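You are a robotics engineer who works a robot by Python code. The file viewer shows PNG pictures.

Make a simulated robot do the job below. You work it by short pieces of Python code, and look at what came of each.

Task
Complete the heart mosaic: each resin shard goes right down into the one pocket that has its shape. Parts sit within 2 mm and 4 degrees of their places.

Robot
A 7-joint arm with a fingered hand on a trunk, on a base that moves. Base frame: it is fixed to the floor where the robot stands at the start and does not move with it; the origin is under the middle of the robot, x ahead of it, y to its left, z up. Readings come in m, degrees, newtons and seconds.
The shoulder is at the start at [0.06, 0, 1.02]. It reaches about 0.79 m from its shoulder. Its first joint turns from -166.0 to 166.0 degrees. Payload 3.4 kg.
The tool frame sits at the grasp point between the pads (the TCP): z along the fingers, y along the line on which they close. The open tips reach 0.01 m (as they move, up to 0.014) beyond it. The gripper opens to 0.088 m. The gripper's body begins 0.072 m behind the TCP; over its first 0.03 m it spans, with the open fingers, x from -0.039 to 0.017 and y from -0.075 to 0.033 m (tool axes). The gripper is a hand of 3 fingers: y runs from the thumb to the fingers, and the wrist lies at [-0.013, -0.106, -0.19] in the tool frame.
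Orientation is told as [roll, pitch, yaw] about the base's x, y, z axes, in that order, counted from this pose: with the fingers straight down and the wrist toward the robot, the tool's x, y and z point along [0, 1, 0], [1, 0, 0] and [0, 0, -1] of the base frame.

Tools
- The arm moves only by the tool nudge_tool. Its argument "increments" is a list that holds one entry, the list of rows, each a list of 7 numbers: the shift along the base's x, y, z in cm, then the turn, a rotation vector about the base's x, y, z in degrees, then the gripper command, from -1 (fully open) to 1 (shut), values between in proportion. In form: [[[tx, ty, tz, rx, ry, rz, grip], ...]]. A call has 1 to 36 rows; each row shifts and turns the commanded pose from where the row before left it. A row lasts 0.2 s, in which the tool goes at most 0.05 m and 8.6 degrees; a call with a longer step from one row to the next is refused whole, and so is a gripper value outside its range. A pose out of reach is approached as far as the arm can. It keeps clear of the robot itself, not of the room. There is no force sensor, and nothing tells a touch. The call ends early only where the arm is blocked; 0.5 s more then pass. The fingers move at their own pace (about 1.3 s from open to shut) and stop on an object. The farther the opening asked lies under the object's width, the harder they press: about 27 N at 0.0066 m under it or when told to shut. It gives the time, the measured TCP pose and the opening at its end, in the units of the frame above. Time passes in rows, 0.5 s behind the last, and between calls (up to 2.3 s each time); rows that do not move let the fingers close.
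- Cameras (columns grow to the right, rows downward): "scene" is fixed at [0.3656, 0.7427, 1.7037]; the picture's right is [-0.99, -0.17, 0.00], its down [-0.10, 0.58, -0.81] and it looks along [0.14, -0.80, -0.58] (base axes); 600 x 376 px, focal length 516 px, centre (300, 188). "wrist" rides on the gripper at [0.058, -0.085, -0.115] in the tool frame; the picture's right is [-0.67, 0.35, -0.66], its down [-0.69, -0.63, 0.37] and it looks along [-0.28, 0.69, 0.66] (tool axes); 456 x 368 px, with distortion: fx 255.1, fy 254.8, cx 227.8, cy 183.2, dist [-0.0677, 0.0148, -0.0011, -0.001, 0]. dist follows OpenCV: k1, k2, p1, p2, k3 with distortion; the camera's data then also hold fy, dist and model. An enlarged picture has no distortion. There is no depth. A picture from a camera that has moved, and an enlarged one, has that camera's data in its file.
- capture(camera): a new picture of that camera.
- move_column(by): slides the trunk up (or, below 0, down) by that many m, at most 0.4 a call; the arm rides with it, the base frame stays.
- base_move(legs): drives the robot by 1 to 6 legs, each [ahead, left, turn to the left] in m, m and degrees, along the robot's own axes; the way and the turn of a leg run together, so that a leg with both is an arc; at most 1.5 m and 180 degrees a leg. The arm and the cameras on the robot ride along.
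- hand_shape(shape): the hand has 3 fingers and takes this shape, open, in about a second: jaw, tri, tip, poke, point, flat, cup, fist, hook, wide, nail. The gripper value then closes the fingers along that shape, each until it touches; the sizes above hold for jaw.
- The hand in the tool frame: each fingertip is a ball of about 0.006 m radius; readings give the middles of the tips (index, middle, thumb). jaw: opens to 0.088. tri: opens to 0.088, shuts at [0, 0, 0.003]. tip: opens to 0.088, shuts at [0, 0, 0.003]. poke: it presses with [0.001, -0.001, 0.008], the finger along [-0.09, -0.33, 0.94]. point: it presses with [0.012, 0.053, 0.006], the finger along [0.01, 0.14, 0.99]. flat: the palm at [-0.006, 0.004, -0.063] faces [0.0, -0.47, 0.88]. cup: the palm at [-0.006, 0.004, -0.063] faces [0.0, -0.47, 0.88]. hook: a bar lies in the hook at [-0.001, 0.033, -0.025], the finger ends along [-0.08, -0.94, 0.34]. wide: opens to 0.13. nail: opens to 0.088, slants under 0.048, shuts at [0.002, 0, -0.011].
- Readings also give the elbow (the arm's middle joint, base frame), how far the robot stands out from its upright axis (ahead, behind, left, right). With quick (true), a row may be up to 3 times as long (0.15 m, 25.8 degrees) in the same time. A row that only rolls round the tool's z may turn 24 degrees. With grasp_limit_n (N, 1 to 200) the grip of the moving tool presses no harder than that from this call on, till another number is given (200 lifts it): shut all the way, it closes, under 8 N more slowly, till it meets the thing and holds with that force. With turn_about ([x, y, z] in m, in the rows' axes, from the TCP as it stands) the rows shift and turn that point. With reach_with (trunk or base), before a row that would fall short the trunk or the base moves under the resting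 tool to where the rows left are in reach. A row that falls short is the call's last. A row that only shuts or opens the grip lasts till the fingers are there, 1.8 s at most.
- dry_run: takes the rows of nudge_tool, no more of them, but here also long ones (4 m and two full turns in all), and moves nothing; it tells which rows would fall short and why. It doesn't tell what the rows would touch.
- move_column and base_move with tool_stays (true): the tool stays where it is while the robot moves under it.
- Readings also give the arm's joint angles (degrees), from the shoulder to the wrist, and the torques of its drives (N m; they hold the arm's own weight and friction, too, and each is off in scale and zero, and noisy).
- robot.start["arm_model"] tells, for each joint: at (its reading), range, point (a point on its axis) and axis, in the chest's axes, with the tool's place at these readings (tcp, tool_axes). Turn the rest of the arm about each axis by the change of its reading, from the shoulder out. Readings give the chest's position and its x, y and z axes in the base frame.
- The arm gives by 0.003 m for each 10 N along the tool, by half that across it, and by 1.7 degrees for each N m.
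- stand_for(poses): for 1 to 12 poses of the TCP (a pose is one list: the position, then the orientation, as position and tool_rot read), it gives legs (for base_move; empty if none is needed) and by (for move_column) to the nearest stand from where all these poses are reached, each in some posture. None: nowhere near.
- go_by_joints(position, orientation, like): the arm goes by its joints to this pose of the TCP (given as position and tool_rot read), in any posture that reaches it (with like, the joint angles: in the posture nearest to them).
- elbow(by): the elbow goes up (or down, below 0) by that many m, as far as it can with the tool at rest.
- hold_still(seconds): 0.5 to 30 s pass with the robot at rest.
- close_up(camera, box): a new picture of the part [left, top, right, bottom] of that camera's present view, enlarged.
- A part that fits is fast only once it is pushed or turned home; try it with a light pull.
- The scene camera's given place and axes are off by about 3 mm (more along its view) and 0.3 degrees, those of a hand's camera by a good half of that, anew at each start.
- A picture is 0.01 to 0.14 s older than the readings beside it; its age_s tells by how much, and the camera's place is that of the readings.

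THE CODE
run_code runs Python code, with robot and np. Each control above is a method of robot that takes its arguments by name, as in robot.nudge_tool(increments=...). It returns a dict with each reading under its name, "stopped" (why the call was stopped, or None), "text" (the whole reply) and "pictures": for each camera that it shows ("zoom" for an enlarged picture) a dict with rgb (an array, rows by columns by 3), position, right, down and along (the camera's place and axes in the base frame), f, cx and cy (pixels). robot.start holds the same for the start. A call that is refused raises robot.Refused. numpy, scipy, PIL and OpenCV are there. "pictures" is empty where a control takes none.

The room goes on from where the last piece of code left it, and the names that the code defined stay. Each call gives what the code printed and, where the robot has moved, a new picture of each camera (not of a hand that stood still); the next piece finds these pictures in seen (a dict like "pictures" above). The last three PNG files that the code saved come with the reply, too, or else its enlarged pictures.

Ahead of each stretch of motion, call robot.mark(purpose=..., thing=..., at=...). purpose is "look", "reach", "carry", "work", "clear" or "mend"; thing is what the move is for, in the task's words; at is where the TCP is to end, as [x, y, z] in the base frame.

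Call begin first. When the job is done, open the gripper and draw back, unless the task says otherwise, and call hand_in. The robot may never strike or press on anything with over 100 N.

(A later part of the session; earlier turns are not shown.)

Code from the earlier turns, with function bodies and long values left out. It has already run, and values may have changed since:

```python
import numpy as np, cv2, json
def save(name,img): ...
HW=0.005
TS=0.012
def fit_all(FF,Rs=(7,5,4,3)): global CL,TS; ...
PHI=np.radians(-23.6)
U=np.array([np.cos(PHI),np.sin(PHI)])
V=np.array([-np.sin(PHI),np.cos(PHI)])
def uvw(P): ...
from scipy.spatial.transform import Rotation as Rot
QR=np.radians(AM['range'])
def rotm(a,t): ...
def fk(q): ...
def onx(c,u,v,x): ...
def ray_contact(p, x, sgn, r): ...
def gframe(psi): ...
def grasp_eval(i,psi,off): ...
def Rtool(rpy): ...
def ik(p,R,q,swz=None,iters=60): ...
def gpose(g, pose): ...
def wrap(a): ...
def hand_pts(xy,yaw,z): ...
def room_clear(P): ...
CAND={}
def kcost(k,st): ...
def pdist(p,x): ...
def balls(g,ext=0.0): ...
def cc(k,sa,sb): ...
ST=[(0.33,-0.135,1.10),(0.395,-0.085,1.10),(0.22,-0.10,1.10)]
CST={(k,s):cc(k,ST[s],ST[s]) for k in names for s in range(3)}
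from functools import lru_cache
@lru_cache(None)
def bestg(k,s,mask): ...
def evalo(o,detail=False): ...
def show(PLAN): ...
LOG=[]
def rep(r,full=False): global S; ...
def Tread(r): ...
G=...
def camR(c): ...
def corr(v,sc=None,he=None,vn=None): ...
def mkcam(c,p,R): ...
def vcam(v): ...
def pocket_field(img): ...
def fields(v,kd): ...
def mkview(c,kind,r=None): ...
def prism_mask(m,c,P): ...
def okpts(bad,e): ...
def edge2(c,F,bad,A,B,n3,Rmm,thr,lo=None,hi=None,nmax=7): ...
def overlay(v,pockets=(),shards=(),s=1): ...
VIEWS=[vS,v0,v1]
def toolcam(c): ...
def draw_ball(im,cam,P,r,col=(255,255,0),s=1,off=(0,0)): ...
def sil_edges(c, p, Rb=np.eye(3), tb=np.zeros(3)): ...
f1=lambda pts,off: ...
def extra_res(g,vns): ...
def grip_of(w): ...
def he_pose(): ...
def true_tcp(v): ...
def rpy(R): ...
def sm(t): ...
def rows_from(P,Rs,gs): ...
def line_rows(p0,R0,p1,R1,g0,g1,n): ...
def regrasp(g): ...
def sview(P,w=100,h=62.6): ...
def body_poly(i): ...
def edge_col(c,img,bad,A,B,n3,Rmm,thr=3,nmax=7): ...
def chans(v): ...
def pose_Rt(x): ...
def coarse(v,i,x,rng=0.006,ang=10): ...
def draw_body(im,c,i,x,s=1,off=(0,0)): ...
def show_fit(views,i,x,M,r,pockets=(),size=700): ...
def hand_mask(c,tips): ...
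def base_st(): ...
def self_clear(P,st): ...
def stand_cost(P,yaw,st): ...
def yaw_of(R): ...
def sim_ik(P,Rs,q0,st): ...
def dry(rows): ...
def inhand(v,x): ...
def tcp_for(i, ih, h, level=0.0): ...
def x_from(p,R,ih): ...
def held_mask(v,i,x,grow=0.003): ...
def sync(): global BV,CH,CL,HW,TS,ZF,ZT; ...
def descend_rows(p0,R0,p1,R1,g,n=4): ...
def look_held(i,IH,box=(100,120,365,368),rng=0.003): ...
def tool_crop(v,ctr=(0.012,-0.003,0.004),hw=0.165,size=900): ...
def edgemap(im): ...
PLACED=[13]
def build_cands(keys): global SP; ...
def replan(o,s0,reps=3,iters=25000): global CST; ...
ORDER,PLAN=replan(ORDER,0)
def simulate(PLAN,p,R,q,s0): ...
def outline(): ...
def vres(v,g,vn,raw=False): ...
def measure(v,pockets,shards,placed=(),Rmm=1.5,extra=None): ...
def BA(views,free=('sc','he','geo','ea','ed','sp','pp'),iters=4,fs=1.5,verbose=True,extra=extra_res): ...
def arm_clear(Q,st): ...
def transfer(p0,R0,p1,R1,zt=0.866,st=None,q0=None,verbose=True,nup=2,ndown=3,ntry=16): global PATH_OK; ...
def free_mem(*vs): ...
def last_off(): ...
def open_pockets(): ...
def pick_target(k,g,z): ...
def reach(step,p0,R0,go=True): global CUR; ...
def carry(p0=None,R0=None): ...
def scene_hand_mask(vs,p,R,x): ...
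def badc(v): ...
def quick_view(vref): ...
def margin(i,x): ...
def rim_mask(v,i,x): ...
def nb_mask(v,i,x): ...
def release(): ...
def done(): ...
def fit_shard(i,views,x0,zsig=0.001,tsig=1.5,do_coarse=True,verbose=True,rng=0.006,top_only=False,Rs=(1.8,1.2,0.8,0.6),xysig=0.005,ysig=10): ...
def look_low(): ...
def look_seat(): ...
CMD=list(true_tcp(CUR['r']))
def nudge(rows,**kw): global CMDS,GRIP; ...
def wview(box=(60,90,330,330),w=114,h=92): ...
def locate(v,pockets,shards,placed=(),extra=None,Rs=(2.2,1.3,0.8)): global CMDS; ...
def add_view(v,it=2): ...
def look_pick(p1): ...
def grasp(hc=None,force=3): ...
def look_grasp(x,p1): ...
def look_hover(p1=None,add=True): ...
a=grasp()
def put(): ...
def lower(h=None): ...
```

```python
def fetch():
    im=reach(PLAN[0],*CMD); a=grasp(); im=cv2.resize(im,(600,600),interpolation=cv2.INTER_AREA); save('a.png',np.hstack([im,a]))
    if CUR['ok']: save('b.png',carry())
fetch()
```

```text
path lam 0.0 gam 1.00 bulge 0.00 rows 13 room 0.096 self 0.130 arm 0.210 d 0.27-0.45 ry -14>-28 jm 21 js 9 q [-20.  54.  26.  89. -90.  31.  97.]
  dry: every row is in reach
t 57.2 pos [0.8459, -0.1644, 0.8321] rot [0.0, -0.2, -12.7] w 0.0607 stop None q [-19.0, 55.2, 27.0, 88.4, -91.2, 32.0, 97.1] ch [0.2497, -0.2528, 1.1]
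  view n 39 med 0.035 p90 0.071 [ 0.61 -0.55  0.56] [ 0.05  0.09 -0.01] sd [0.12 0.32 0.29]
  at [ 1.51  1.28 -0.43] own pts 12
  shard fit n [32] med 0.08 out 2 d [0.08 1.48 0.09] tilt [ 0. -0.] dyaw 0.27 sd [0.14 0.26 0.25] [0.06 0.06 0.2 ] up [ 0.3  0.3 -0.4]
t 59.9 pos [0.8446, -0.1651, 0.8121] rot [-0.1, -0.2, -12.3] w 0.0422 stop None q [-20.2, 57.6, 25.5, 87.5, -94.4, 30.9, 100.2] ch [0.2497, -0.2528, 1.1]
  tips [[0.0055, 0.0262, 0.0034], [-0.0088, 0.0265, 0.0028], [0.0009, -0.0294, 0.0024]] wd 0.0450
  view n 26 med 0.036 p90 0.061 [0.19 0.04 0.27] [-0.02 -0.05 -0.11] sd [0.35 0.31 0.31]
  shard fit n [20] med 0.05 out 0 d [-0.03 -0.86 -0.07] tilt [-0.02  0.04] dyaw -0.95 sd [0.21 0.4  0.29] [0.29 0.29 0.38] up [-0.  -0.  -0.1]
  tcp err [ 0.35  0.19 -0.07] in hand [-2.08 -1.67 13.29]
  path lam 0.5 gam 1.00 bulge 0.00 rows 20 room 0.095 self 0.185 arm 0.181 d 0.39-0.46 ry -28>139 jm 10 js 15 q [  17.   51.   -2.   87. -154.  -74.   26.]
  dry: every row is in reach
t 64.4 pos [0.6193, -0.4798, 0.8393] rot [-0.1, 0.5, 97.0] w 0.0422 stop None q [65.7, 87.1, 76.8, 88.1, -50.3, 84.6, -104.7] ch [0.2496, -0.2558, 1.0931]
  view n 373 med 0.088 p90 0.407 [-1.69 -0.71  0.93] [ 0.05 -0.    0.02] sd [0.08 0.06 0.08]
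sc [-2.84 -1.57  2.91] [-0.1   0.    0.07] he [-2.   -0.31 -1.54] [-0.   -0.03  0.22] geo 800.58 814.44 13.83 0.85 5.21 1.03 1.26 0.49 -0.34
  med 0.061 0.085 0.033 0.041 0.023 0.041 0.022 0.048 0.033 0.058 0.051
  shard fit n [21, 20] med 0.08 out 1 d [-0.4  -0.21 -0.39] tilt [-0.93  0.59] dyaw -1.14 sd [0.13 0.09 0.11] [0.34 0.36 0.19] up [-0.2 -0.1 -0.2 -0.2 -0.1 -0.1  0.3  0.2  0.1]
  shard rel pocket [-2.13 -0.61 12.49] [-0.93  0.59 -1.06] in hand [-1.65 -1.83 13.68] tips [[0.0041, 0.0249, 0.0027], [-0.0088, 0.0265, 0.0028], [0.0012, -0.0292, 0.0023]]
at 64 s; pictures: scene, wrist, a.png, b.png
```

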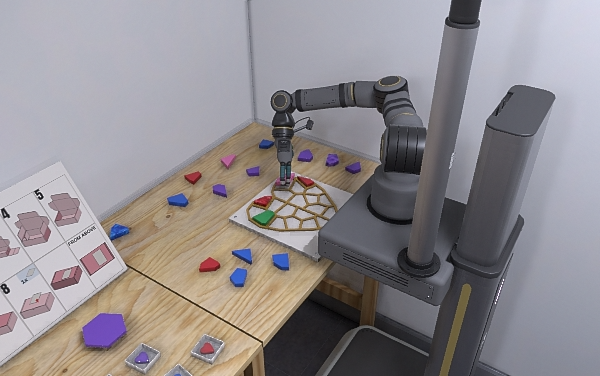

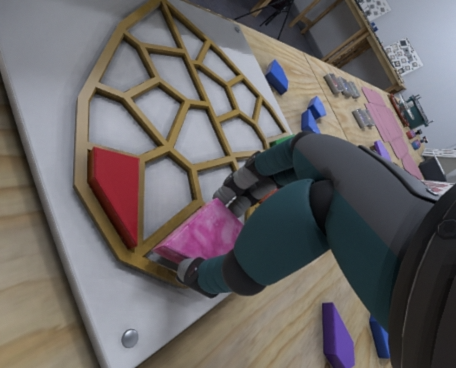

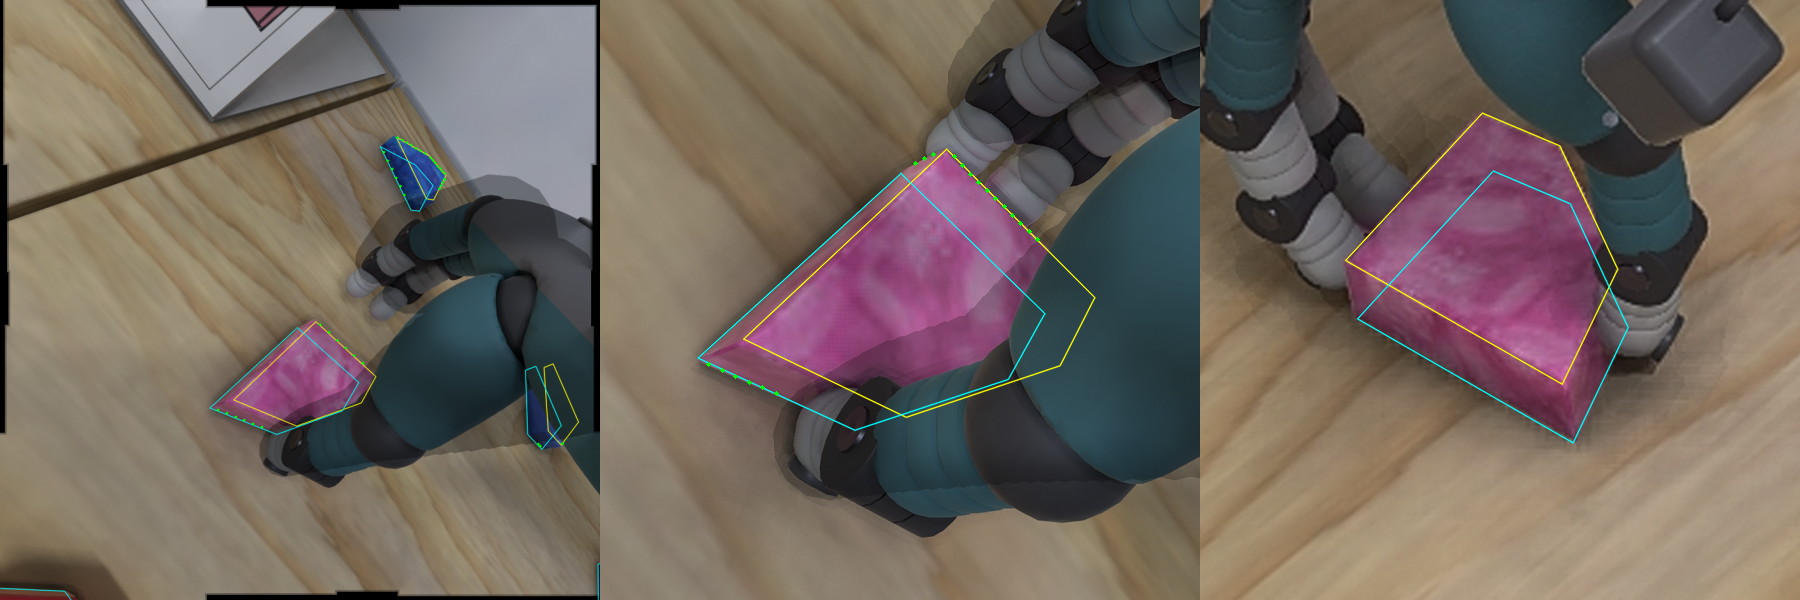

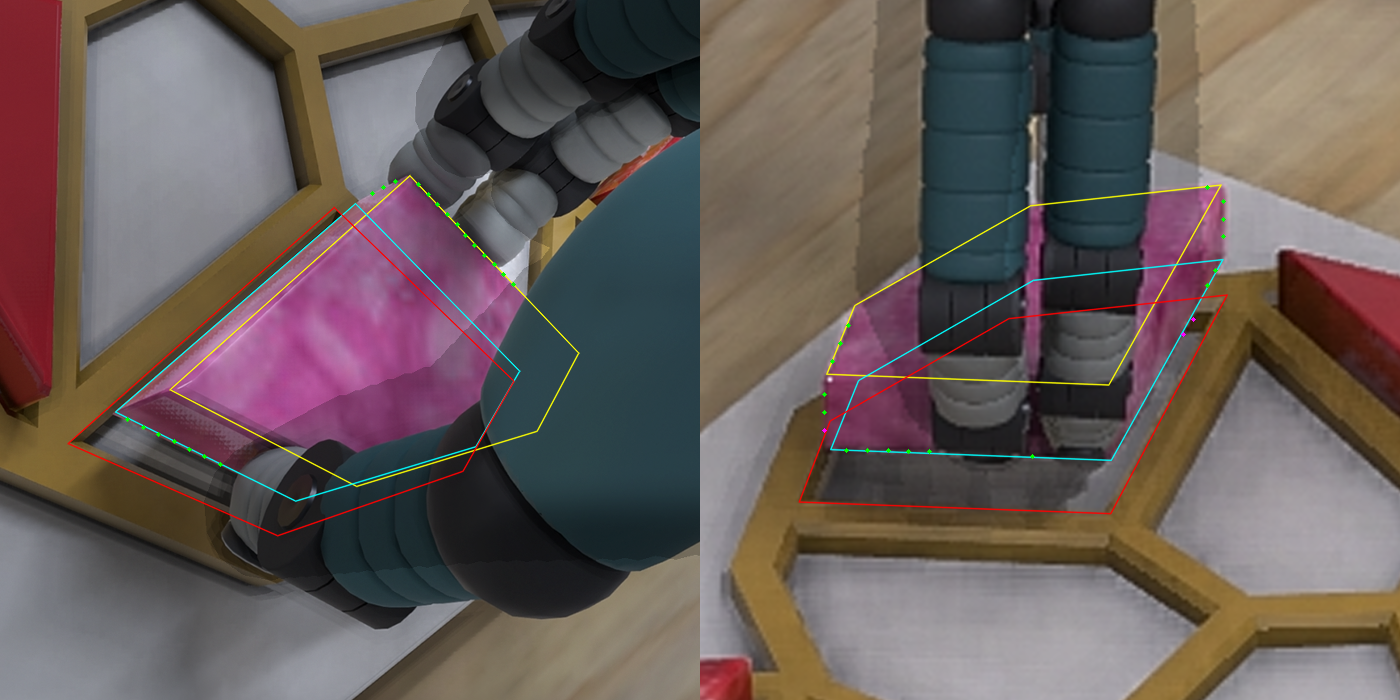

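```python
print('elbow',uvw(np.array(S['elbow'])))
put()
def swivel(q,a):
    q=np.radians(q); p,R,_,_=fk(q); return np.degrees(ik(p,R,q,q[2]+np.radians(a),iters=25)[0])
def sim_ik(P,Rs,q0,st,sub=2):
    q=np.radians(q0); ch=np.r_[st[0]*U+st[1]*V,st[2]]; Rb=Rot.from_rotvec([0,0,PHI]).as_matrix(); out=[]
    for a,(p,R) in enumerate(zip(P,Rs)):
        if a:
            rv=Rot.from_matrix(R@Rs[a-1].T).as_rotvec()
            for f in np.arange(1,sub)/sub: q,e=ik(Rb.T@(P[a-1]+(p-P[a-1])*f-ch),Rb.T@Rot.from_rotvec(rv*f).as_matrix()@Rs[a-1],q,None,iters=2)
        q,e=ik(Rb.T@(p-ch),Rb.T@R,q,None,iters=4); out.append(q.copy())
    return np.degrees(out)
ql=[l for l in LOG if l['t']==59.9][0]['joint angles']; pa,Ra=true_tcp(CUR['w']); pb,Rb_=np.array([0.6193,-0.4798,0.8393]),Rtool([0,0,97])
P,Rs=transfer(pa,Ra,pb,Rb_,q0=ql)
for a in(-6,-3,0,3,6):
    Q=sim_ik(P,Rs,swivel(ql,a),base_st()); print(a,Q[-1].round(),np.abs(Q[:,5]).min().round(1))
```

```text
elbow [ 0.53025979 -0.35871276  1.0991    ]
  lower to 2.3
t 65.5 pos [0.6209, -0.4796, 0.8294] rot [0.0, -0.1, 98.1] w 0.0419 stop None q [64.5, 88.2, 75.8, 86.3, -50.7, 84.8, -106.5] ch [0.2496, -0.2558, 1.0931]
  view n 305 med 0.047 p90 0.374 [-0.39 -0.55 -0.53] [ 0.02 -0.01  0.06] sd [0.08 0.07 0.1 ]
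  shard fit n [12, 6] med 0.06 out 1 d [ 0.06 -0.24  0.12] tilt [-0.53  0.71] dyaw 0.18 sd [0.21 0.21 0.2 ] [0.48 0.43 0.49] up [-0.1 -0.   0.3]
  shard rel pocket [-0.35 -0.65  1.77] [-0.53  0.71  0.22] margin 0.25 tips [[0.0049, 0.0263, 0.003], [-0.0088, 0.0265, 0.0028], [0.0006, -0.0289, 0.0021]]
t 66.7 pos [0.6206, -0.4798, 0.8292] rot [0.0, 0.0, 98.1] w 0.0543 stop None q [64.5, 88.2, 75.7, 86.4, -50.7, 84.8, -106.5] ch [0.2496, -0.2558, 1.093]
  view n 302 med 0.045 p90 0.359 [-0.41 -0.52 -0.68] [ 0.01 -0.02  0.02] sd [0.08 0.07 0.1 ]
  shard fit n [12, 6] med 0.03 out 0 d [-0.46 -0.61  0.05] tilt [-0.11  0.05] dyaw -0.61 sd [0.21 0.22 0.21] [0.48 0.43 0.47] up [-0.   0.1  0.1]
  seat [-0.46 -0.61  0.05] [-0.11  0.05 -0.61] margin 0.12 True
  path lam 0.0 gam 1.00 bulge 0.00 rows 20 room 0.095 self 0.178 arm 0.178 d 0.37-0.46 ry -28>139 jm 8 js 13 q [  18.   50.    0.   88. -156.  -73.   28.]
-6 [  21.   50.    4.   88. -158.  -73.   29.] 4.1
-3 [  19.   50.    2.   88. -157.  -73.   28.] 4.8
0 [  18.   50.    0.   88. -156.  -73.   28.] 5.3
3 [  18.   50.    0.   88. -156.  -73.   28.] 4.6
6 [  66.   90.   79.   88.  -53.   86. -104.] 5.2
at 67 s; pictures: scene, wrist, a.png
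```

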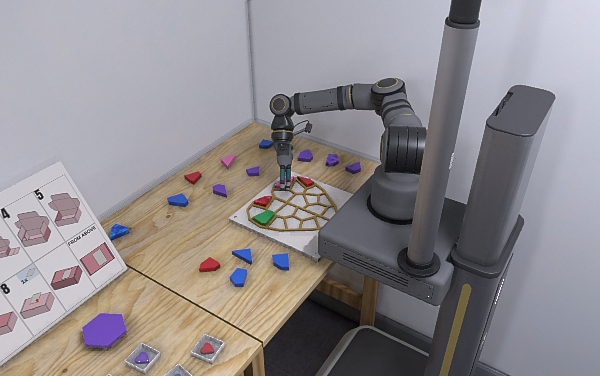

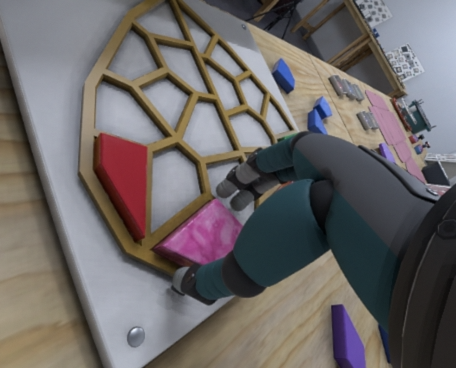

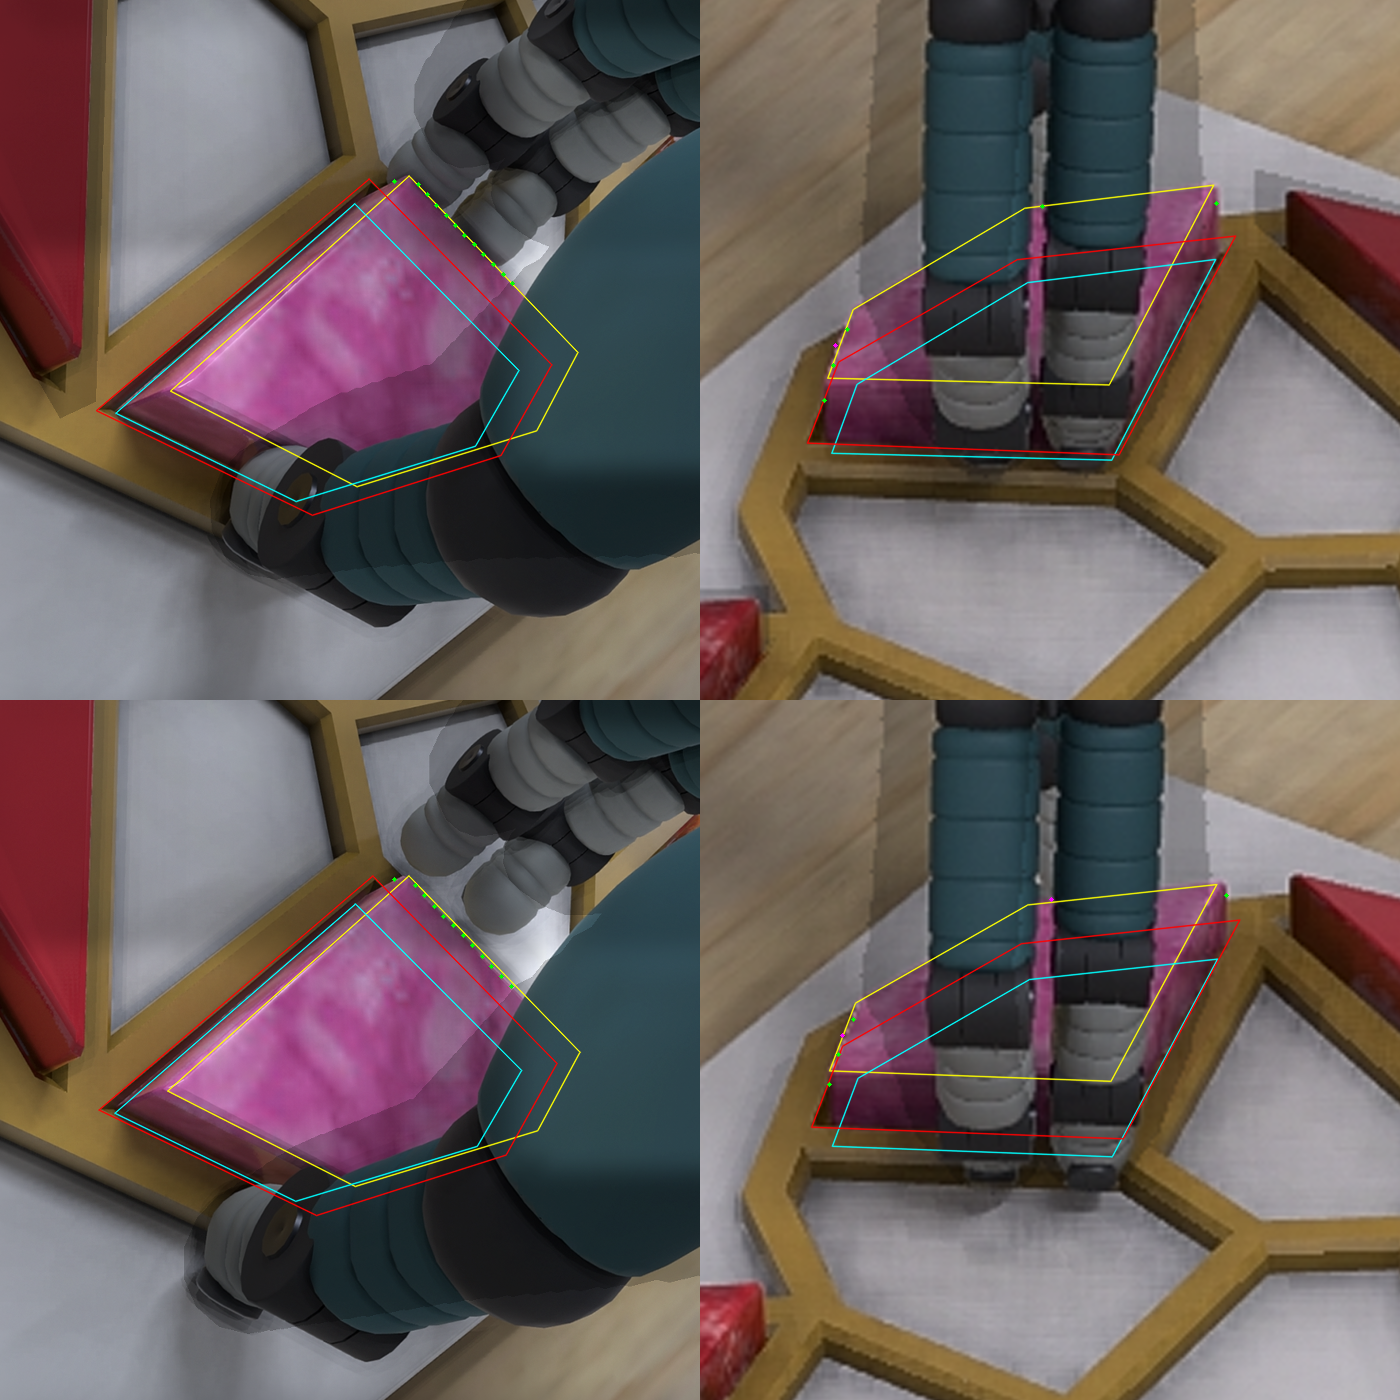

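```python
done()
def transfer(p0,R0,p1,R1,zt=0.866,st=None,q0=None,verbose=True,nup=2,ndown=3,ntry=12):
    global PATH_OK
    st=st or base_st(); sh=(st[0]+0.061)*U+st[1]*V; y0,y1=yaw_of(R0),yaw_of(R1); q0=S['joint angles'] if q0 is None else q0; qs=[q0,swivel(q0,7),swivel(q0,-7)]
    wv=lambda y: np.array([-0.106*np.cos(y)+0.013*np.sin(y),-0.106*np.sin(y)-0.013*np.cos(y)])
    az=lambda p,y: np.arctan2(*(p[:2]+wv(y)-sh)[::-1])
    a0=PHI+wrap(az(p0,y0)-PHI); a1=PHI+wrap(az(p1,y1)-PHI); y0=a0+wrap(y0-a0); y1=a1+wrap(y1-a1)
    t0=Rot.from_matrix(R0@Rtool([0,0,np.degrees(y0)]).T).as_rotvec(); t1=Rot.from_matrix(R1@Rtool([0,0,np.degrees(y1)]).T).as_rotvec()
    cands=[]
    for lam in (0,0.5,1):
      for gam in (1,0.65,1.5,0.45,2.2):
        for bulge in (0,-0.04,0.04,-0.09,0.09,-0.14):
            s=np.linspace(0,1,41); sy=s/(s+gam*(1-s)); Y=y0+(y1-y0)*sy; A=p0[:2]+lam*wv(y0); B=p1[:2]+lam*wv(y1)
            C=A+np.outer(s,B-A); rad=(C-sh)/np.linalg.norm(C-sh,axis=1,keepdims=True); C=C+rad*bulge*np.sin(np.pi*s)[:,None]
            XY=C-lam*np.array([wv(y) for y in Y]); HP=np.array([hand_pts(a,y,zt) for a,y in zip(XY,Y)])
            rc=np.array([room_clear(h) for h in HP]); cl=self_clear(HP,st); W=HP[:,0]-[st[0]+0.061,st[1],st[2]]; d=np.linalg.norm(W,axis=1); dh=np.hypot(W[:,0],W[:,1])
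            ry=np.degrees(Y-PHI-np.arctan2(W[:,1],W[:,0]))
            c=np.linalg.norm(np.diff(XY,axis=0),axis=1).sum()*10+max(0,min(0.04,rc[0],rc[-1])-rc.min())*300+max(0,min(0.06,cl[0],cl[-1])-cl.min())*200+max(0,d.max()-max(0.53,d[0],d[-1]))*300+max(0,min(0.28,dh[0],dh[-1])-dh.min())*150+abs(np.log(gam))*0.3+abs(bulge)*4
            c+=max(0,np.abs(ry).max()-max(130,abs(ry[0]),abs(ry[-1])))*0.2
            cands.append((c,lam,gam,bulge,XY,Y,rc.min(),cl.min(),dh.min(),d.max(),ry))
    cands.sort(key=lambda t:t[0]); best=None
    for a_,(c,lam,gam,bulge,XY,Y,rc,cl,dmin,dmax,ry) in enumerate(cands[:50]):
        if best is not None and (c>best[0] or (a_>=ntry and best[4] and best[0]<c+1.0)): break
        seg=np.maximum(np.linalg.norm(np.diff(XY,axis=0),axis=1)/0.042,np.abs(np.degrees(np.diff(Y)))/8.3); L=np.r_[0,np.cumsum(seg)]; ramp=2.0
        nh=max(4,int(np.ceil(L[-1]+ramp))); v_=np.minimum(1,np.minimum(np.arange(nh)+0.5,nh-np.arange(nh)-0.5)/ramp); sl=np.r_[0,np.cumsum(v_)]/v_.sum()*L[-1]
        nu=nup if p0[2]<zt-0.012 else 0; nd=ndown-1 if p1[2]<zt-0.012 else 0
        sl=np.r_[[0]*nu,sl,[L[-1]]*nd]; n=len(sl)-1; tt=np.arange(n+1)
        Z=p0[2]+(zt-p0[2])*sm(tt/(nup+2.0))+(p1[2]-zt)*sm((tt-(n-ndown-2.0))/(ndown+2.0))
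        P=np.c_[np.interp(sl,L,XY[:,0]),np.interp(sl,L,XY[:,1]),Z]; YY=np.interp(sl,L,Y); fr=sl/max(L[-1],1e-9)
        Rs=[Rot.from_rotvec(t0*(1-f)+t1*f).as_matrix()@Rtool([0,0,np.degrees(y)]) for f,y in zip(fr,YY)]
        mg,sp,ac,j3=1e3,0,1,0; QE=[]
        for q in qs:
            Q=sim_ik(P,Rs,q,st); QE.append(Q[-1]); mg=min(mg,np.minimum(Q-np.degrees(QR[:,0]),np.degrees(QR[:,1])-Q)[:,[0,1,2,4,5,6]].min()); sp=max(sp,np.abs(np.diff(Q[1:],axis=0)).max()); ac=min(ac,arm_clear(Q,st)); j3=max(j3,abs(Q[-1,2]))
            c2=c+max(0,14-mg)*0.2+max(0,sp-14)*0.08+max(0,j3-30)*0.03+max(0,0.05-ac)*200+(5 if n>36 else 0)
            if best is not None and c2>best[0]: break
        if best is None or c2<best[0]: best=(c2,P,Rs,'lam %.1f gam %.2f bulge %.2f rows %d room %.3f self %.3f arm %.3f d %.2f-%.2f ry %.0f>%.0f jm %.0f js %.0f q %s spread %.0f'%(lam,gam,bulge,n,rc,cl,ac,dmin,dmax,ry[0],ry[-1],mg,sp,QE[0].round(),np.ptp(QE,axis=0).max()),mg>2 and ac>0.025 and rc>0.012 and cl>0.03 and n<=36)
    if verbose: print('  path',best[3])
    PATH_OK=best[4]
    return best[1],best[2]
ST[0]=base_st(); simulate(PLAN[:4],*CMD,S['joint angles'],0)
```

```text
B2  path lam 1.0 gam 1.00 bulge 0.00 rows 22 room 0.059 self 0.215 arm 0.044 d 0.45-0.51 ry 140>-27 jm 22 js 15 q [-10.  64.  15.  68. -67.  28.  76.] spread 71
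    path lam 0.5 gam 1.50 bulge -0.04 rows 20 room 0.059 self 0.133 arm 0.174 d 0.34-0.51 ry -27>126 jm 8 js 23 q [  18.   37.    0.  115. -145.  -57.   27.] spread 16
V1  path lam 0.0 gam 1.00 bulge 0.00 rows 18 room 0.021 self 0.138 arm 0.087 d 0.36-0.40 ry 126>50 jm 14 js 4 q [ 34.  46.  -7. 103. -97. -32.  58.] spread 15
    path lam 0.0 gam 1.00 bulge 0.00 rows 15 room 0.021 self 0.129 arm 0.087 d 0.35-0.40 ry 50>100 jm 31 js 4 q [  20.   36.    1.  117. -128.  -48.   37.] spread 13
V5  path lam 0.5 gam 1.50 bulge 0.00 rows 26 room 0.100 self 0.131 arm 0.165 d 0.35-0.53 ry 100>-97 jm 30 js 17 q [-27.  69. -16.  59. -25.  62. 112.] spread 6
    path lam 0.5 gam 0.65 bulge 0.00 rows 25 room 0.100 self 0.111 arm 0.163 d 0.34-0.53 ry -97>100 jm 38 js 14 q [  12.   36.  -17.  119. -117.  -55.   30.] spread 25
B1  path lam 0.0 gam 0.65 bulge 0.00 rows 24 room 0.059 self 0.109 arm 0.153 d 0.33-0.55 ry 100>-61 jm 42 js 13 q [ 10.  74.  -8.  47. -36.  47.  85.] spread 15
    path lam 0.0 gam 1.00 bulge -0.04 rows 32 room 0.059 self 0.050 arm 0.153 d 0.29-0.55 ry -61>137 jm 15 js 12 q [  -9.   30.  -12.  131. -143.  -56.   11.] spread 22
at 67 s; pictures: none, as the robot has not moved
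```

```python
print(PLAN[0]); fetch()
```

```text
('B2', 0, 94, 35.32289073573223, False)
  path lam 1.0 gam 1.00 bulge 0.00 rows 22 room 0.057 self 0.215 arm 0.044 d 0.45-0.51 ry 140>-27 jm 22 js 15 q [ -9.  62.  17.  68. -66.  30.  74.] spread 68
  dry: every row is in reach
t 71.5 pos [0.9095, -0.3642, 0.8344] rot [-0.2, 0.0, -31.9] w 0.0691 stop None q [-9.0, 63.3, 16.5, 66.5, -64.9, 29.9, 73.0] ch [0.2502, -0.2535, 1.0995]
  view n 50 med 0.040 p90 0.133 [ 0.59 -0.87  0.72] [0.01 0.03 0.02] sd [0.22 0.11 0.2 ]
  at [1.76 1.   2.1 ] own pts 24
  shard fit n [66] med 0.03 out 0 d [-0.    0.01  0.03] tilt [-0.01 -0.01] dyaw 0.09 sd [0.07 0.1  0.13] [0.06 0.06 0.14] up [0.1 0.2]
t 74.3 pos [0.9085, -0.3659, 0.8118] rot [-0.1, 0.1, -32.0] w 0.0473 stop None q [-10.1, 66.1, 14.3, 65.4, -66.1, 27.8, 75.4] ch [0.2502, -0.2535, 1.0995]
  tips [[0.0048, 0.0302, 0.0031], [-0.0102, 0.0269, 0.0029], [-0.001, -0.0322, 0.0028]] wd 0.0527
  view: no landmarks
  shard fit n [53] med 0.05 out 0 d [-0.47  0.46  0.61] tilt [-0.16 -0.06] dyaw -0.10 sd [0.12 0.16 0.2 ] [0.25 0.29 0.27] up [0.3 0.2 0.2]
  tcp err [ 0.04  0.13 -0.65] in hand [ 7.05  1.75 11.95]
  path lam 1.0 gam 2.20 bulge -0.04 rows 21 room 0.057 self 0.137 arm 0.173 d 0.35-0.51 ry -27>126 jm 9 js 20 q [  17.   37.   -1.  115. -144.  -58.   27.] spread 16
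  dry: every row is in reach
t 79.0 pos [0.5748, -0.4127, 0.8376] rot [0.3, 0.1, 84.0] w 0.0465 stop None q [16.6, 37.8, -1.6, 114.0, -143.8, -58.0, 26.8] ch [0.2497, -0.2539, 1.1]
  view n 331 med 0.108 p90 0.528 [-0.91 -0.62  0.22] [-0.02  0.    0.03] sd [0.07 0.04 0.06]
sc [-2.53 -1.63  3.18] [-0.1  -0.02  0.08] he [-1.97 -0.29 -1.51] [ 0.01 -0.03  0.21] geo 800.64 814.44 13.76 0.82 5.23 1.08 1.20 0.54 -0.33
  med 0.062 0.087 0.034 0.039 0.023 0.040 0.021 0.056 0.038 0.056 0.042 0.055
  shard fit n [53, 27] med 0.05 out 3 d [-0.94  1.01  0.15] tilt [-0.14  0.46] dyaw 0.15 sd [0.06 0.07 0.09] [0.27 0.26 0.19] up [ 0.2  0.2  0.2 -0.1 -0.1 -0.1]
  shard rel pocket [-2.13 -0.03 12.54] [-0.14  0.46  0.39] in hand [ 8.09  2.65 11.81] tips [[0.0048, 0.0302, 0.0031], [-0.0099, 0.0255, 0.0037], [0.0001, -0.0305, 0.0031]]
at 79 s; pictures: scene, wrist, a.png, b.png
```

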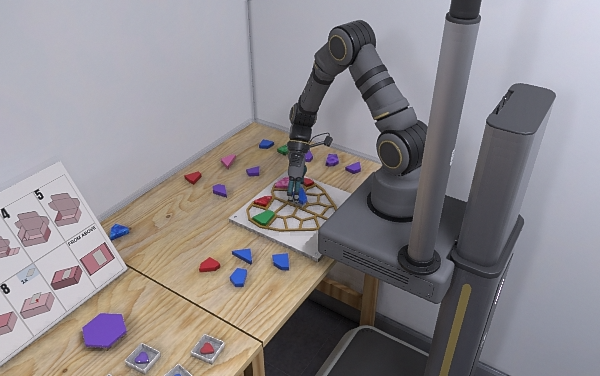

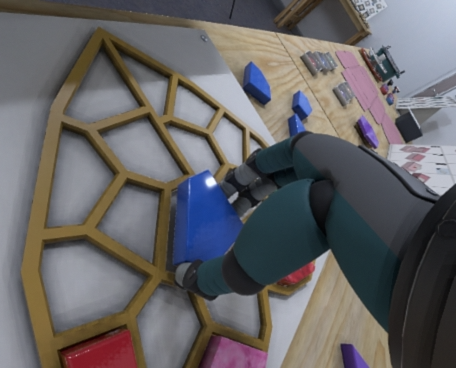

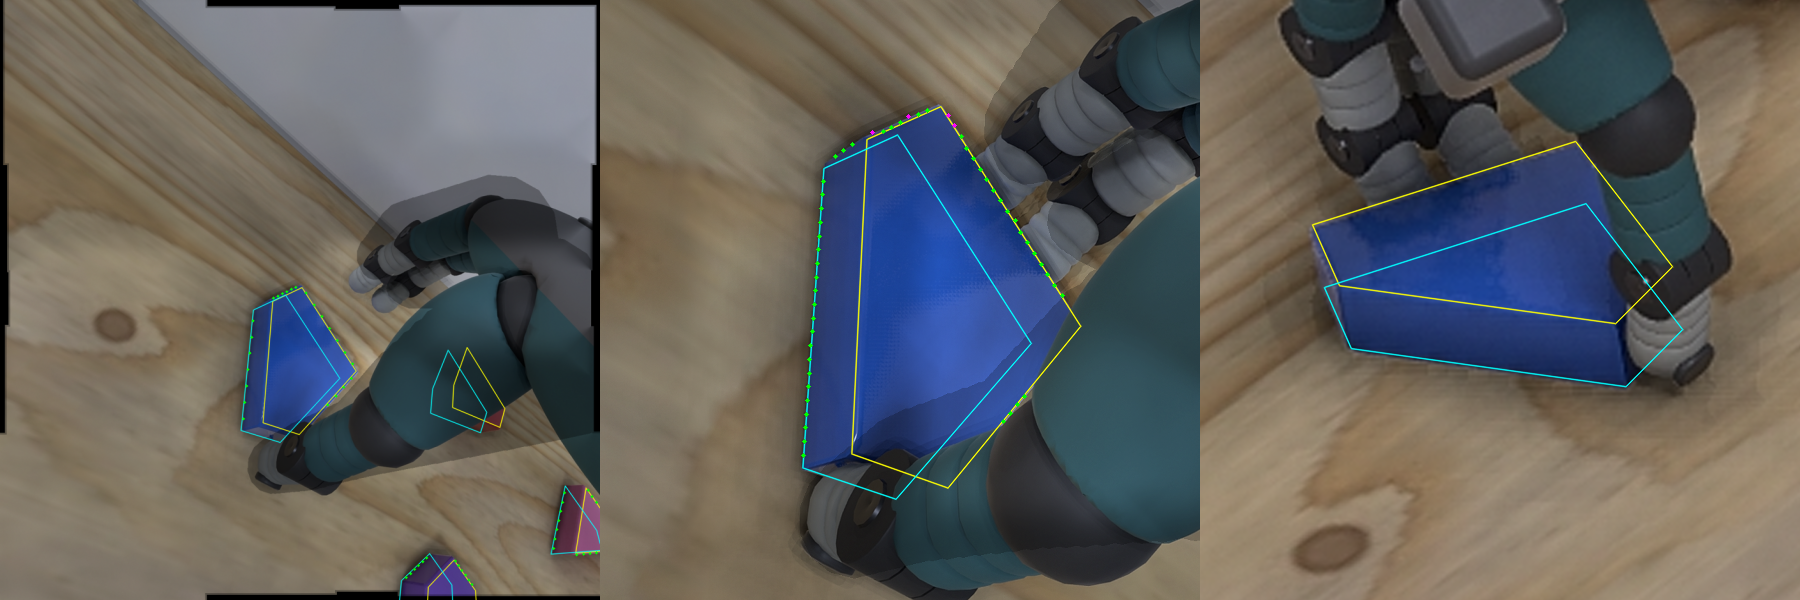

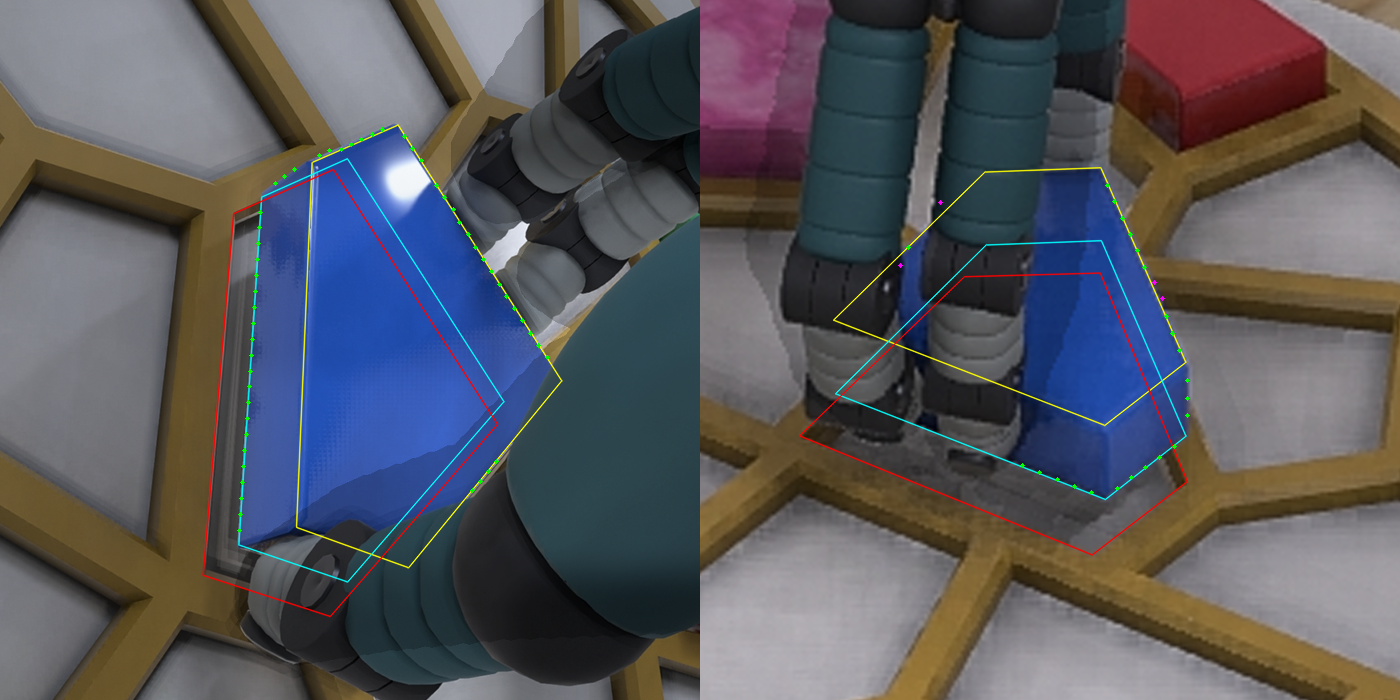

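```python
put()
```

```text
lower to 4.2
t 80.2 pos [0.5764, -0.4124, 0.8293] rot [-0.1, -0.1, 83.6] w 0.0465 stop None q [17.0, 39.3, -1.2, 113.7, -142.6, -56.7, 25.6] ch [0.2495, -0.2557, 1.1003]
  view n 278 med 0.064 p90 0.268 [ 0.06  0.   -0.11] [-0.03  0.08 -0.06] sd [0.07 0.05 0.06]
  shard fit n [31, 16] med 0.06 out 0 d [-0.33 -0.3   0.31] tilt [-0.17 -0.02] dyaw 0.16 sd [0.06 0.08 0.11] [0.41 0.34 0.27] up [-0.   0.  -0.3 -0.3]
  shard rel pocket [-0.05 -0.1   4.18] [-0.17 -0.02  0.04] margin 0.73 tips [[0.0048, 0.0302, 0.0031], [-0.0099, 0.0255, 0.0037], [0.0001, -0.0305, 0.0031]]
t 81.4 pos [0.5763, -0.4124, 0.8294] rot [-0.1, -0.1, 83.6] w 0.0639 stop None q [17.0, 39.2, -1.2, 113.8, -142.6, -56.7, 25.6] ch [0.2495, -0.2556, 1.1003]
  view n 267 med 0.066 p90 0.452 [-0.2   0.05 -0.25] [-0.02  0.08 -0.05] sd [0.08 0.05 0.06]
  shard fit n [37, 16] med 0.07 out 1 d [-0.79 -0.04  0.41] tilt [0.03 0.09] dyaw 0.22 sd [0.06 0.07 0.09] [0.38 0.3  0.23] up [-0.  -0.3]
  seat [-0.79 -0.04  0.41] [0.03 0.09 0.22] margin 0.00 True
at 81 s; pictures: scene, wrist, a.png
```

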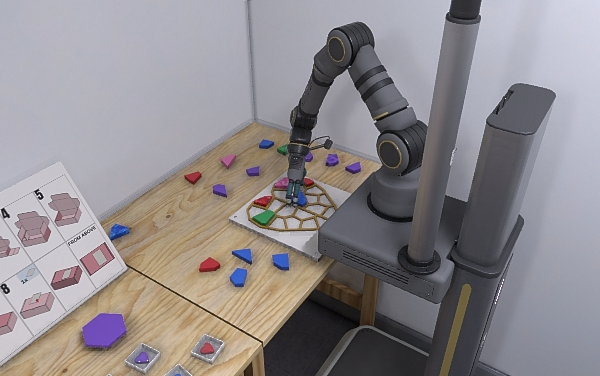

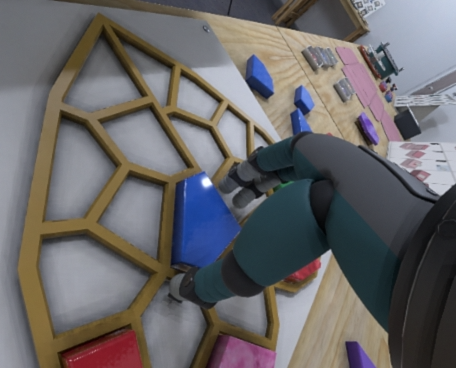

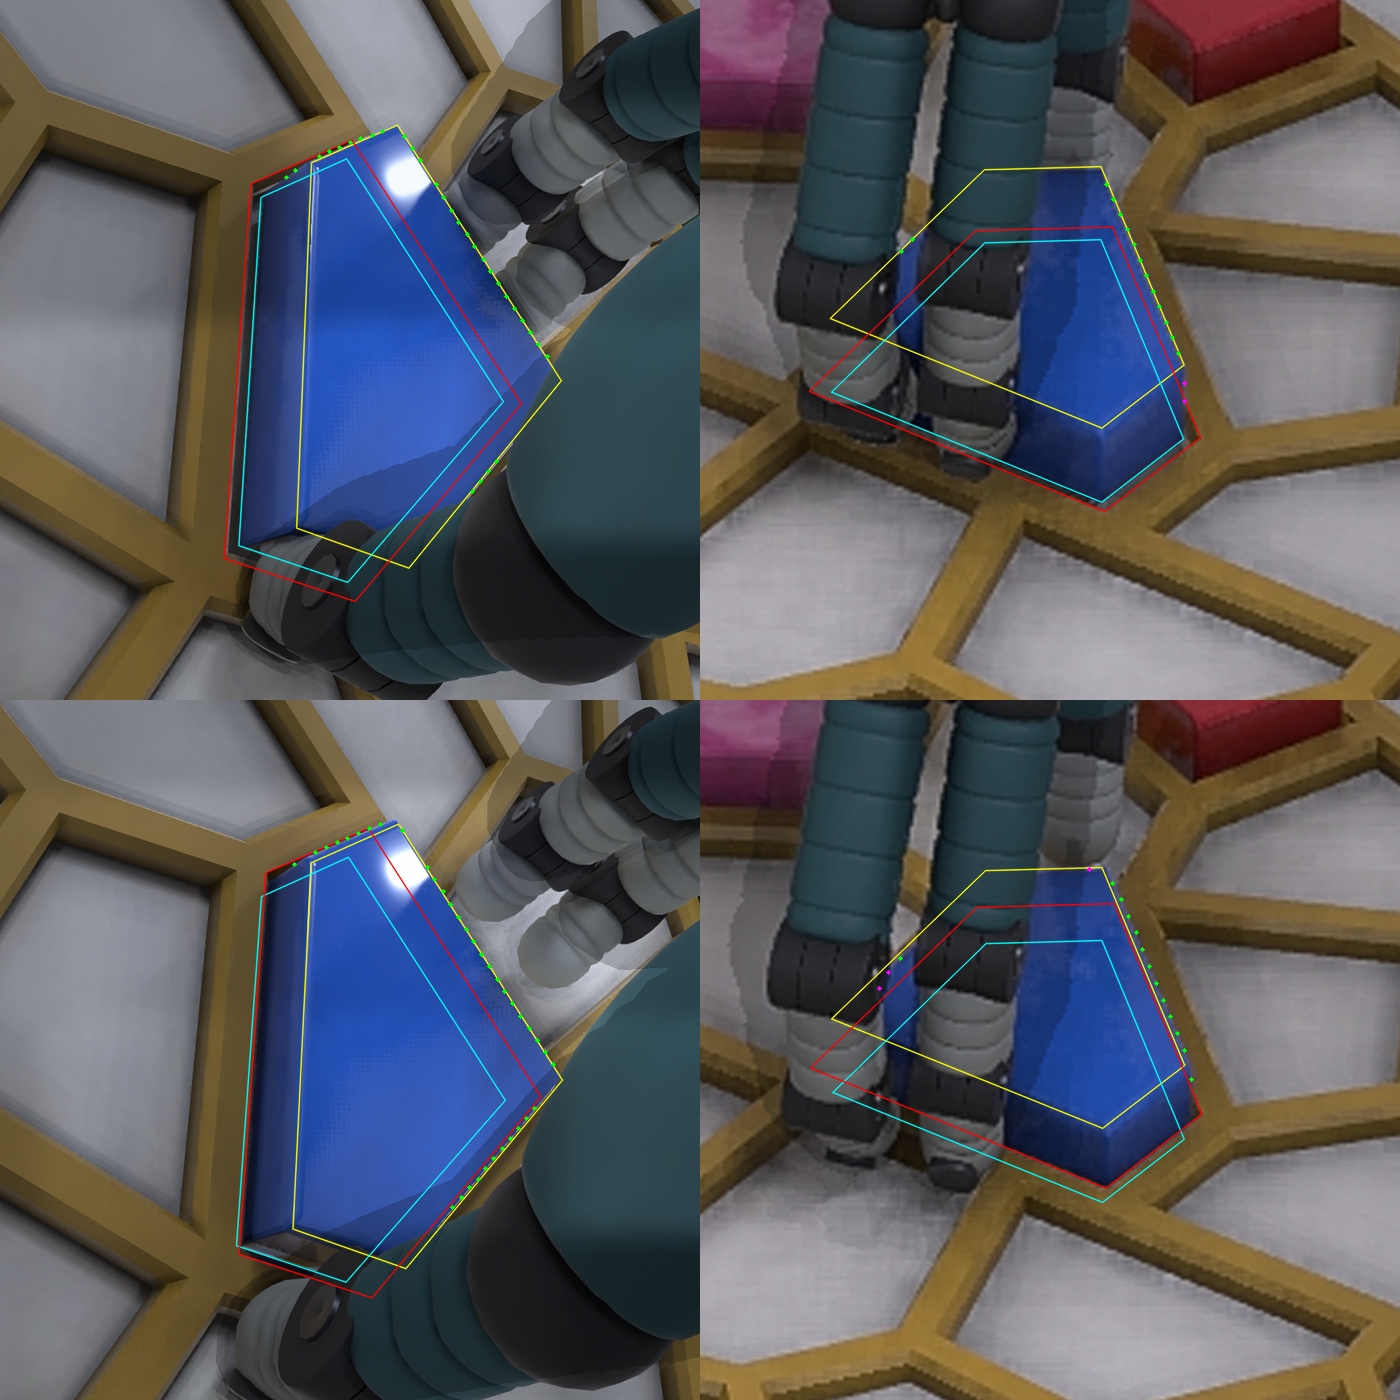

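```python
done()
def addblk():
    for k in ORDER:
        if k!='|': CAND[k]['bx']=np.array([abs(g['off']+0.0005)*1800+0.25*max(map(abs,g['ang'])) for g in CAND[k]['g']])
@lru_cache(None)
def bestg(k,s,mask):
    c=CST[k,s]+(8+CAND[k]['bx'])*((CAND[k]['blk']&mask)!=0); j=int(c.argmin()); return float(c[j]),j
build_cands([k for k in ORDER if k!='|']); addblk(); ST[0]=base_st(); ORDER,PLAN=replan(ORDER,0); show(PLAN); print(ORDER)
```

```text
cost 2125
B1 18 stand 0 c 29 s 12 free [-3.  9.  9.] w 38 off -3 [ 6.  8. 10.] pick -60 0.55 place 137 0.30
V1 4 stand 0 c 19 s 17 free [-9. -9. -5.] w 45 off -8 [14.  6. 10.] pick 50 0.41 place 100 0.36
V5 1 stand 0 c 36 s 17 BLK [-1. -1. -8.] w 35 off -5 [ 3.  4. 11.] pick -94 0.53 place 102 0.36
R1 15 stand 0 c 1009 s 6 free [ 0.  0. -3.] w 45 off 3 [ 7. 11.  6.] pick 80 0.63 place 107 0.34
B3 12 stand 1 c 27 s 12 free [5. 5. 8.] w 46 off -2 [16.  6.  5.] pick 30 0.56 place 62 0.26
G1 11 stand 1 c 49 s 31 BLK [-13.  28.   3.] w 53 off -1 [ 5.  6. 11.] pick -80 0.49 place 109 0.31
P2 9 stand 3 c 35 s 35 free [-21. -21. -26.] w 33 off -6 [21.  6. 32.] pick 67 0.52 place 97 0.31
B6 16 stand 2 c 30 s 30 free [22. 22. 18.] w 47 off 1 [6. 5. 7.] pick 67 0.43 place -97 0.35
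B5 8 stand 2 c 8 s 5 free [-3. -3. -3.] w 39 off 1 [ 5.  7. 17.] pick 19 0.28 place -98 0.34
B4 19 stand 2 c 49 s 30 BLK [24. 24. 24.] w 32 off -1 [19. 28.  9.] pick 97 0.48 place -87 0.27
P1 7 stand 2 c 26 s 17 free [-13. -13. -14.] w 28 off -1 [26. 15.  9.] pick 57 0.33 place -137 0.42
R3 3 stand 2 c 20 s 10 BLK [ 3.  3. -3.] w 38 off 0 [10.  5.  4.] pick -43 0.45 place -4 0.31
V3 17 stand 2 c 16 s 4 BLK [-3. -3. -2.] w 34 off -1 [24. 15.  8.] pick 21 0.38 place -110 0.38
V4 6 stand 2 c 25 s 13 BLK [ -8.  -8. -11.] w 30 off -1 [17. 13. 13.] pick -34 0.53 place 65 0.35
V2 14 stand 2 c 25 s 12 BLK [6. 6. 9.] w 54 off -1 [8. 5. 6.] pick -30 0.44 place -101 0.41
['B1', 'V1', 'V5', 'R1', '|', 'B3', 'G1', 'P2', 'B6', 'B5', 'B4', 'P1', 'R3', 'V3', 'V4', 'V2']
at 81 s; pictures: none, as the robot has not moved
```

```python
m0=sum(1<<i for i in PLACED); res=[]
for u in np.arange(0.39,0.43,0.005):
    for v_ in np.arange(-0.15,-0.03,0.01):
        st=(u,v_,1.10); t=[(cc(k,st,st)+(8+CAND[k]['bx'])*((CAND[k]['blk']&m)!=0)).min() for k,m in(('R1',m0),('B3',m0),('G1',m0|1<<4|1<<12),('V5',m0|1<<4))]+[cc('P2',st,ST[2]).min()]
        res.append((sum(t)-t[3]+min(t[3],36),u,v_,np.round(t)))
res.sort(key=lambda t:t[0])
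for r_ in res[:6]: print(round(r_[0]),round(r_[1],3),round(r_[2],3),r_[3])
ST[1]=(res[0][1],res[0][2],1.10); ORDER=['B1','V1','V5','|','R1','B3','G1','P2','B6','B5','B4','P1','R3','V3','V4','V2']; ORDER,PLAN=replan(ORDER,0); show(PLAN)
```

```text
181 0.4 -0.1 [31. 29. 49. 39. 35.]
181 0.41 -0.06 [34. 24. 52. 40. 35.]
182 0.405 -0.07 [34. 25. 51. 40. 35.]
182 0.41 -0.05 [36. 23. 51. 39. 35.]
182 0.405 -0.08 [33. 27. 51. 40. 35.]
182 0.405 -0.1 [28. 33. 51. 39. 35.]
cost 464
B1 18 stand 0 c 29 s 12 free [-3.  9.  9.] w 38 off -3 [ 6.  8. 10.] pick -60 0.55 place 137 0.30
V1 4 stand 0 c 19 s 17 free [-9. -9. -5.] w 45 off -8 [14.  6. 10.] pick 50 0.41 place 100 0.36
V5 1 stand 0 c 36 s 17 BLK [-1. -1. -8.] w 35 off -5 [ 3.  4. 11.] pick -94 0.53 place 102 0.36
R1 15 stand 1 c 31 s 13 free [-6. -6.  3.] w 47 off 6 [13.  5.  5.] pick 79 0.56 place 109 0.27
B3 12 stand 1 c 29 s 12 free [5. 5. 8.] w 46 off -2 [16.  6.  5.] pick 28 0.56 place 59 0.25
G1 11 stand 1 c 49 s 31 BLK [-13.  28.   3.] w 53 off -1 [ 5.  6. 11.] pick -81 0.48 place 106 0.30
P2 9 stand 3 c 35 s 35 free [-21. -21. -26.] w 33 off -6 [21.  6. 32.] pick 65 0.51 place 97 0.31
B6 16 stand 2 c 30 s 30 free [22. 22. 18.] w 47 off 1 [6. 5. 7.] pick 67 0.43 place -97 0.35
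B5 8 stand 2 c 8 s 5 free [-3. -3. -3.] w 39 off 1 [ 5.  7. 17.] pick 19 0.28 place -98 0.34
B4 19 stand 2 c 49 s 30 BLK [24. 24. 24.] w 32 off -1 [19. 28.  9.] pick 97 0.48 place -87 0.27
P1 7 stand 2 c 26 s 17 free [-13. -13. -14.] w 28 off -1 [26. 15.  9.] pick 57 0.33 place -137 0.42
R3 3 stand 2 c 20 s 10 BLK [ 3.  3. -3.] w 38 off 0 [10.  5.  4.] pick -43 0.45 place -4 0.31
V3 17 stand 2 c 16 s 4 BLK [-3. -3. -2.] w 34 off -1 [24. 15.  8.] pick 21 0.38 place -110 0.38
V4 6 stand 2 c 25 s 13 BLK [ -8.  -8. -11.] w 30 off -1 [17. 13. 13.] pick -34 0.53 place 65 0.35
V2 14 stand 2 c 25 s 12 BLK [6. 6. 9.] w 54 off -1 [8. 5. 6.] pick -30 0.44 place -101 0.41
at 81 s; pictures: none, as the robot has not moved
```

```python
simulate(PLAN[:1],*CMD,S['joint angles'],0); fetch()
```

```text
B1  path lam 0.0 gam 0.65 bulge 0.00 rows 28 room 0.059 self 0.118 arm 0.153 d 0.34-0.54 ry 125>-60 jm 16 js 13 q [  5.  76. -19.  47. -22.  44.  80.] spread 12
    path lam 0.0 gam 1.50 bulge 0.00 rows 32 room 0.059 self 0.051 arm 0.152 d 0.29-0.54 ry -60>137 jm 13 js 13 q [  -6.   31.   -9.  131. -143.  -54.   12.] spread 23
  path lam 0.0 gam 0.65 bulge 0.00 rows 28 room 0.057 self 0.118 arm 0.168 d 0.34-0.55 ry 125>-60 jm 16 js 13 q [  5.  73. -18.  48. -23.  45.  79.] spread 12
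  dry: every row is in reach
t 87.3 pos [0.7409, -0.7132, 0.8325] rot [-0.1, -0.2, -97.0] w 0.0558 stop None q [5.7, 73.7, -18.0, 47.1, -22.8, 45.6, 79.3] ch [0.2499, -0.2559, 1.1003]
  view n 57 med 0.037 p90 0.142 [ 0.12 -1.57  0.66] [ 0.    0.01 -0.01] sd [0.15 0.22 0.22]
sc [-2.15 -1.64  3.98] [-0.11 -0.04  0.07] he [-2.07 -0.14 -1.34] [ 0.02 -0.03  0.2 ] geo 800.53 814.33 13.74 0.82 5.22 1.08 1.20 0.54 -0.32
  med 0.064 0.088 0.034 0.039 0.024 0.039 0.021 0.062 0.037 0.057 0.041 0.051 0.031
  at [ 0.37 -0.32  0.7 ] own pts 22
  shard fit n [44] med 0.03 out 3 d [ 0.07 -0.04 -0.06] tilt [ 0.   -0.01] dyaw 0.12 sd [0.1  0.13 0.19] [0.06 0.06 0.21] up [0.1 0.1 0.1]
t 90.1 pos [0.7428, -0.7117, 0.8127] rot [0.4, 0.5, -96.9] w 0.0338 stop None q [6.4, 76.9, -17.7, 44.7, -22.3, 44.8, 79.8] ch [0.2499, -0.2559, 1.1003]
  tips [[0.0045, 0.0219, 0.003], [-0.0086, 0.0214, 0.0045], [-0.0001, -0.0259, 0.0013]] wd 0.0381
  view n 18 med 0.030 p90 0.077 [ 0.56 -0.39 -0.18] [ 0.05 -0.14  0.03] sd [0.29 0.25 0.28]
  shard fit n [27] med 0.07 out 0 d [ 0.13 -0.01  0.01] tilt [ 0.01 -0.12] dyaw -0.96 sd [0.15 0.23 0.27] [0.29 0.28 0.37] up [0.2 0.2 0.1]
  tcp err [ 1.01 -0.22 -0.67] in hand [-3.97 -0.09 12.44]
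  path lam 0.0 gam 1.50 bulge 0.00 rows 32 room 0.058 self 0.048 arm 0.150 d 0.29-0.55 ry -60>138 jm 12 js 13 q [  -6.   30.   -8.  131. -145.  -54.   13.] spread 23
  dry: every row is in reach
t 96.9 pos [0.5177, -0.3133, 0.8382] rot [-0.2, 0.2, 111.9] w 0.0333 stop None q [-6.9, 29.6, -9.6, 131.4, -144.0, -54.8, 11.7] ch [0.2491, -0.2547, 1.0994]
  view n 179 med 0.094 p90 0.487 [-0.47 -0.73  0.41] [-0.04  0.07  0.17] sd [0.12 0.09 0.09]
sc [-2.55 -1.63  3.93] [-0.11 -0.03  0.08] he [-2.02 -0.15 -1.36] [ 0.03 -0.03  0.2 ] geo 800.54 814.34 13.74 0.79 5.22 1.16 1.21 0.55 -0.31
  med 0.061 0.084 0.031 0.041 0.021 0.042 0.021 0.062 0.037 0.055 0.044 0.053 0.033 0.050
  shard fit n [30, 22] med 0.07 out 2 d [-0.27  0.06 -0.21] tilt [0.27 0.19] dyaw -1.06 sd [0.08 0.13 0.12] [0.43 0.5  0.33] up [0.1 0.  0.2 0.  0.1]
  shard rel pocket [-1.29  0.28 12.54] [ 0.27  0.19 -0.92] in hand [-3.75  0.06 12.65] tips [[0.0046, 0.0206, 0.0027], [-0.0089, 0.0202, 0.0042], [0.0, -0.0256, 0.0028]]
at 97 s; pictures: scene, wrist, a.png, b.png
```

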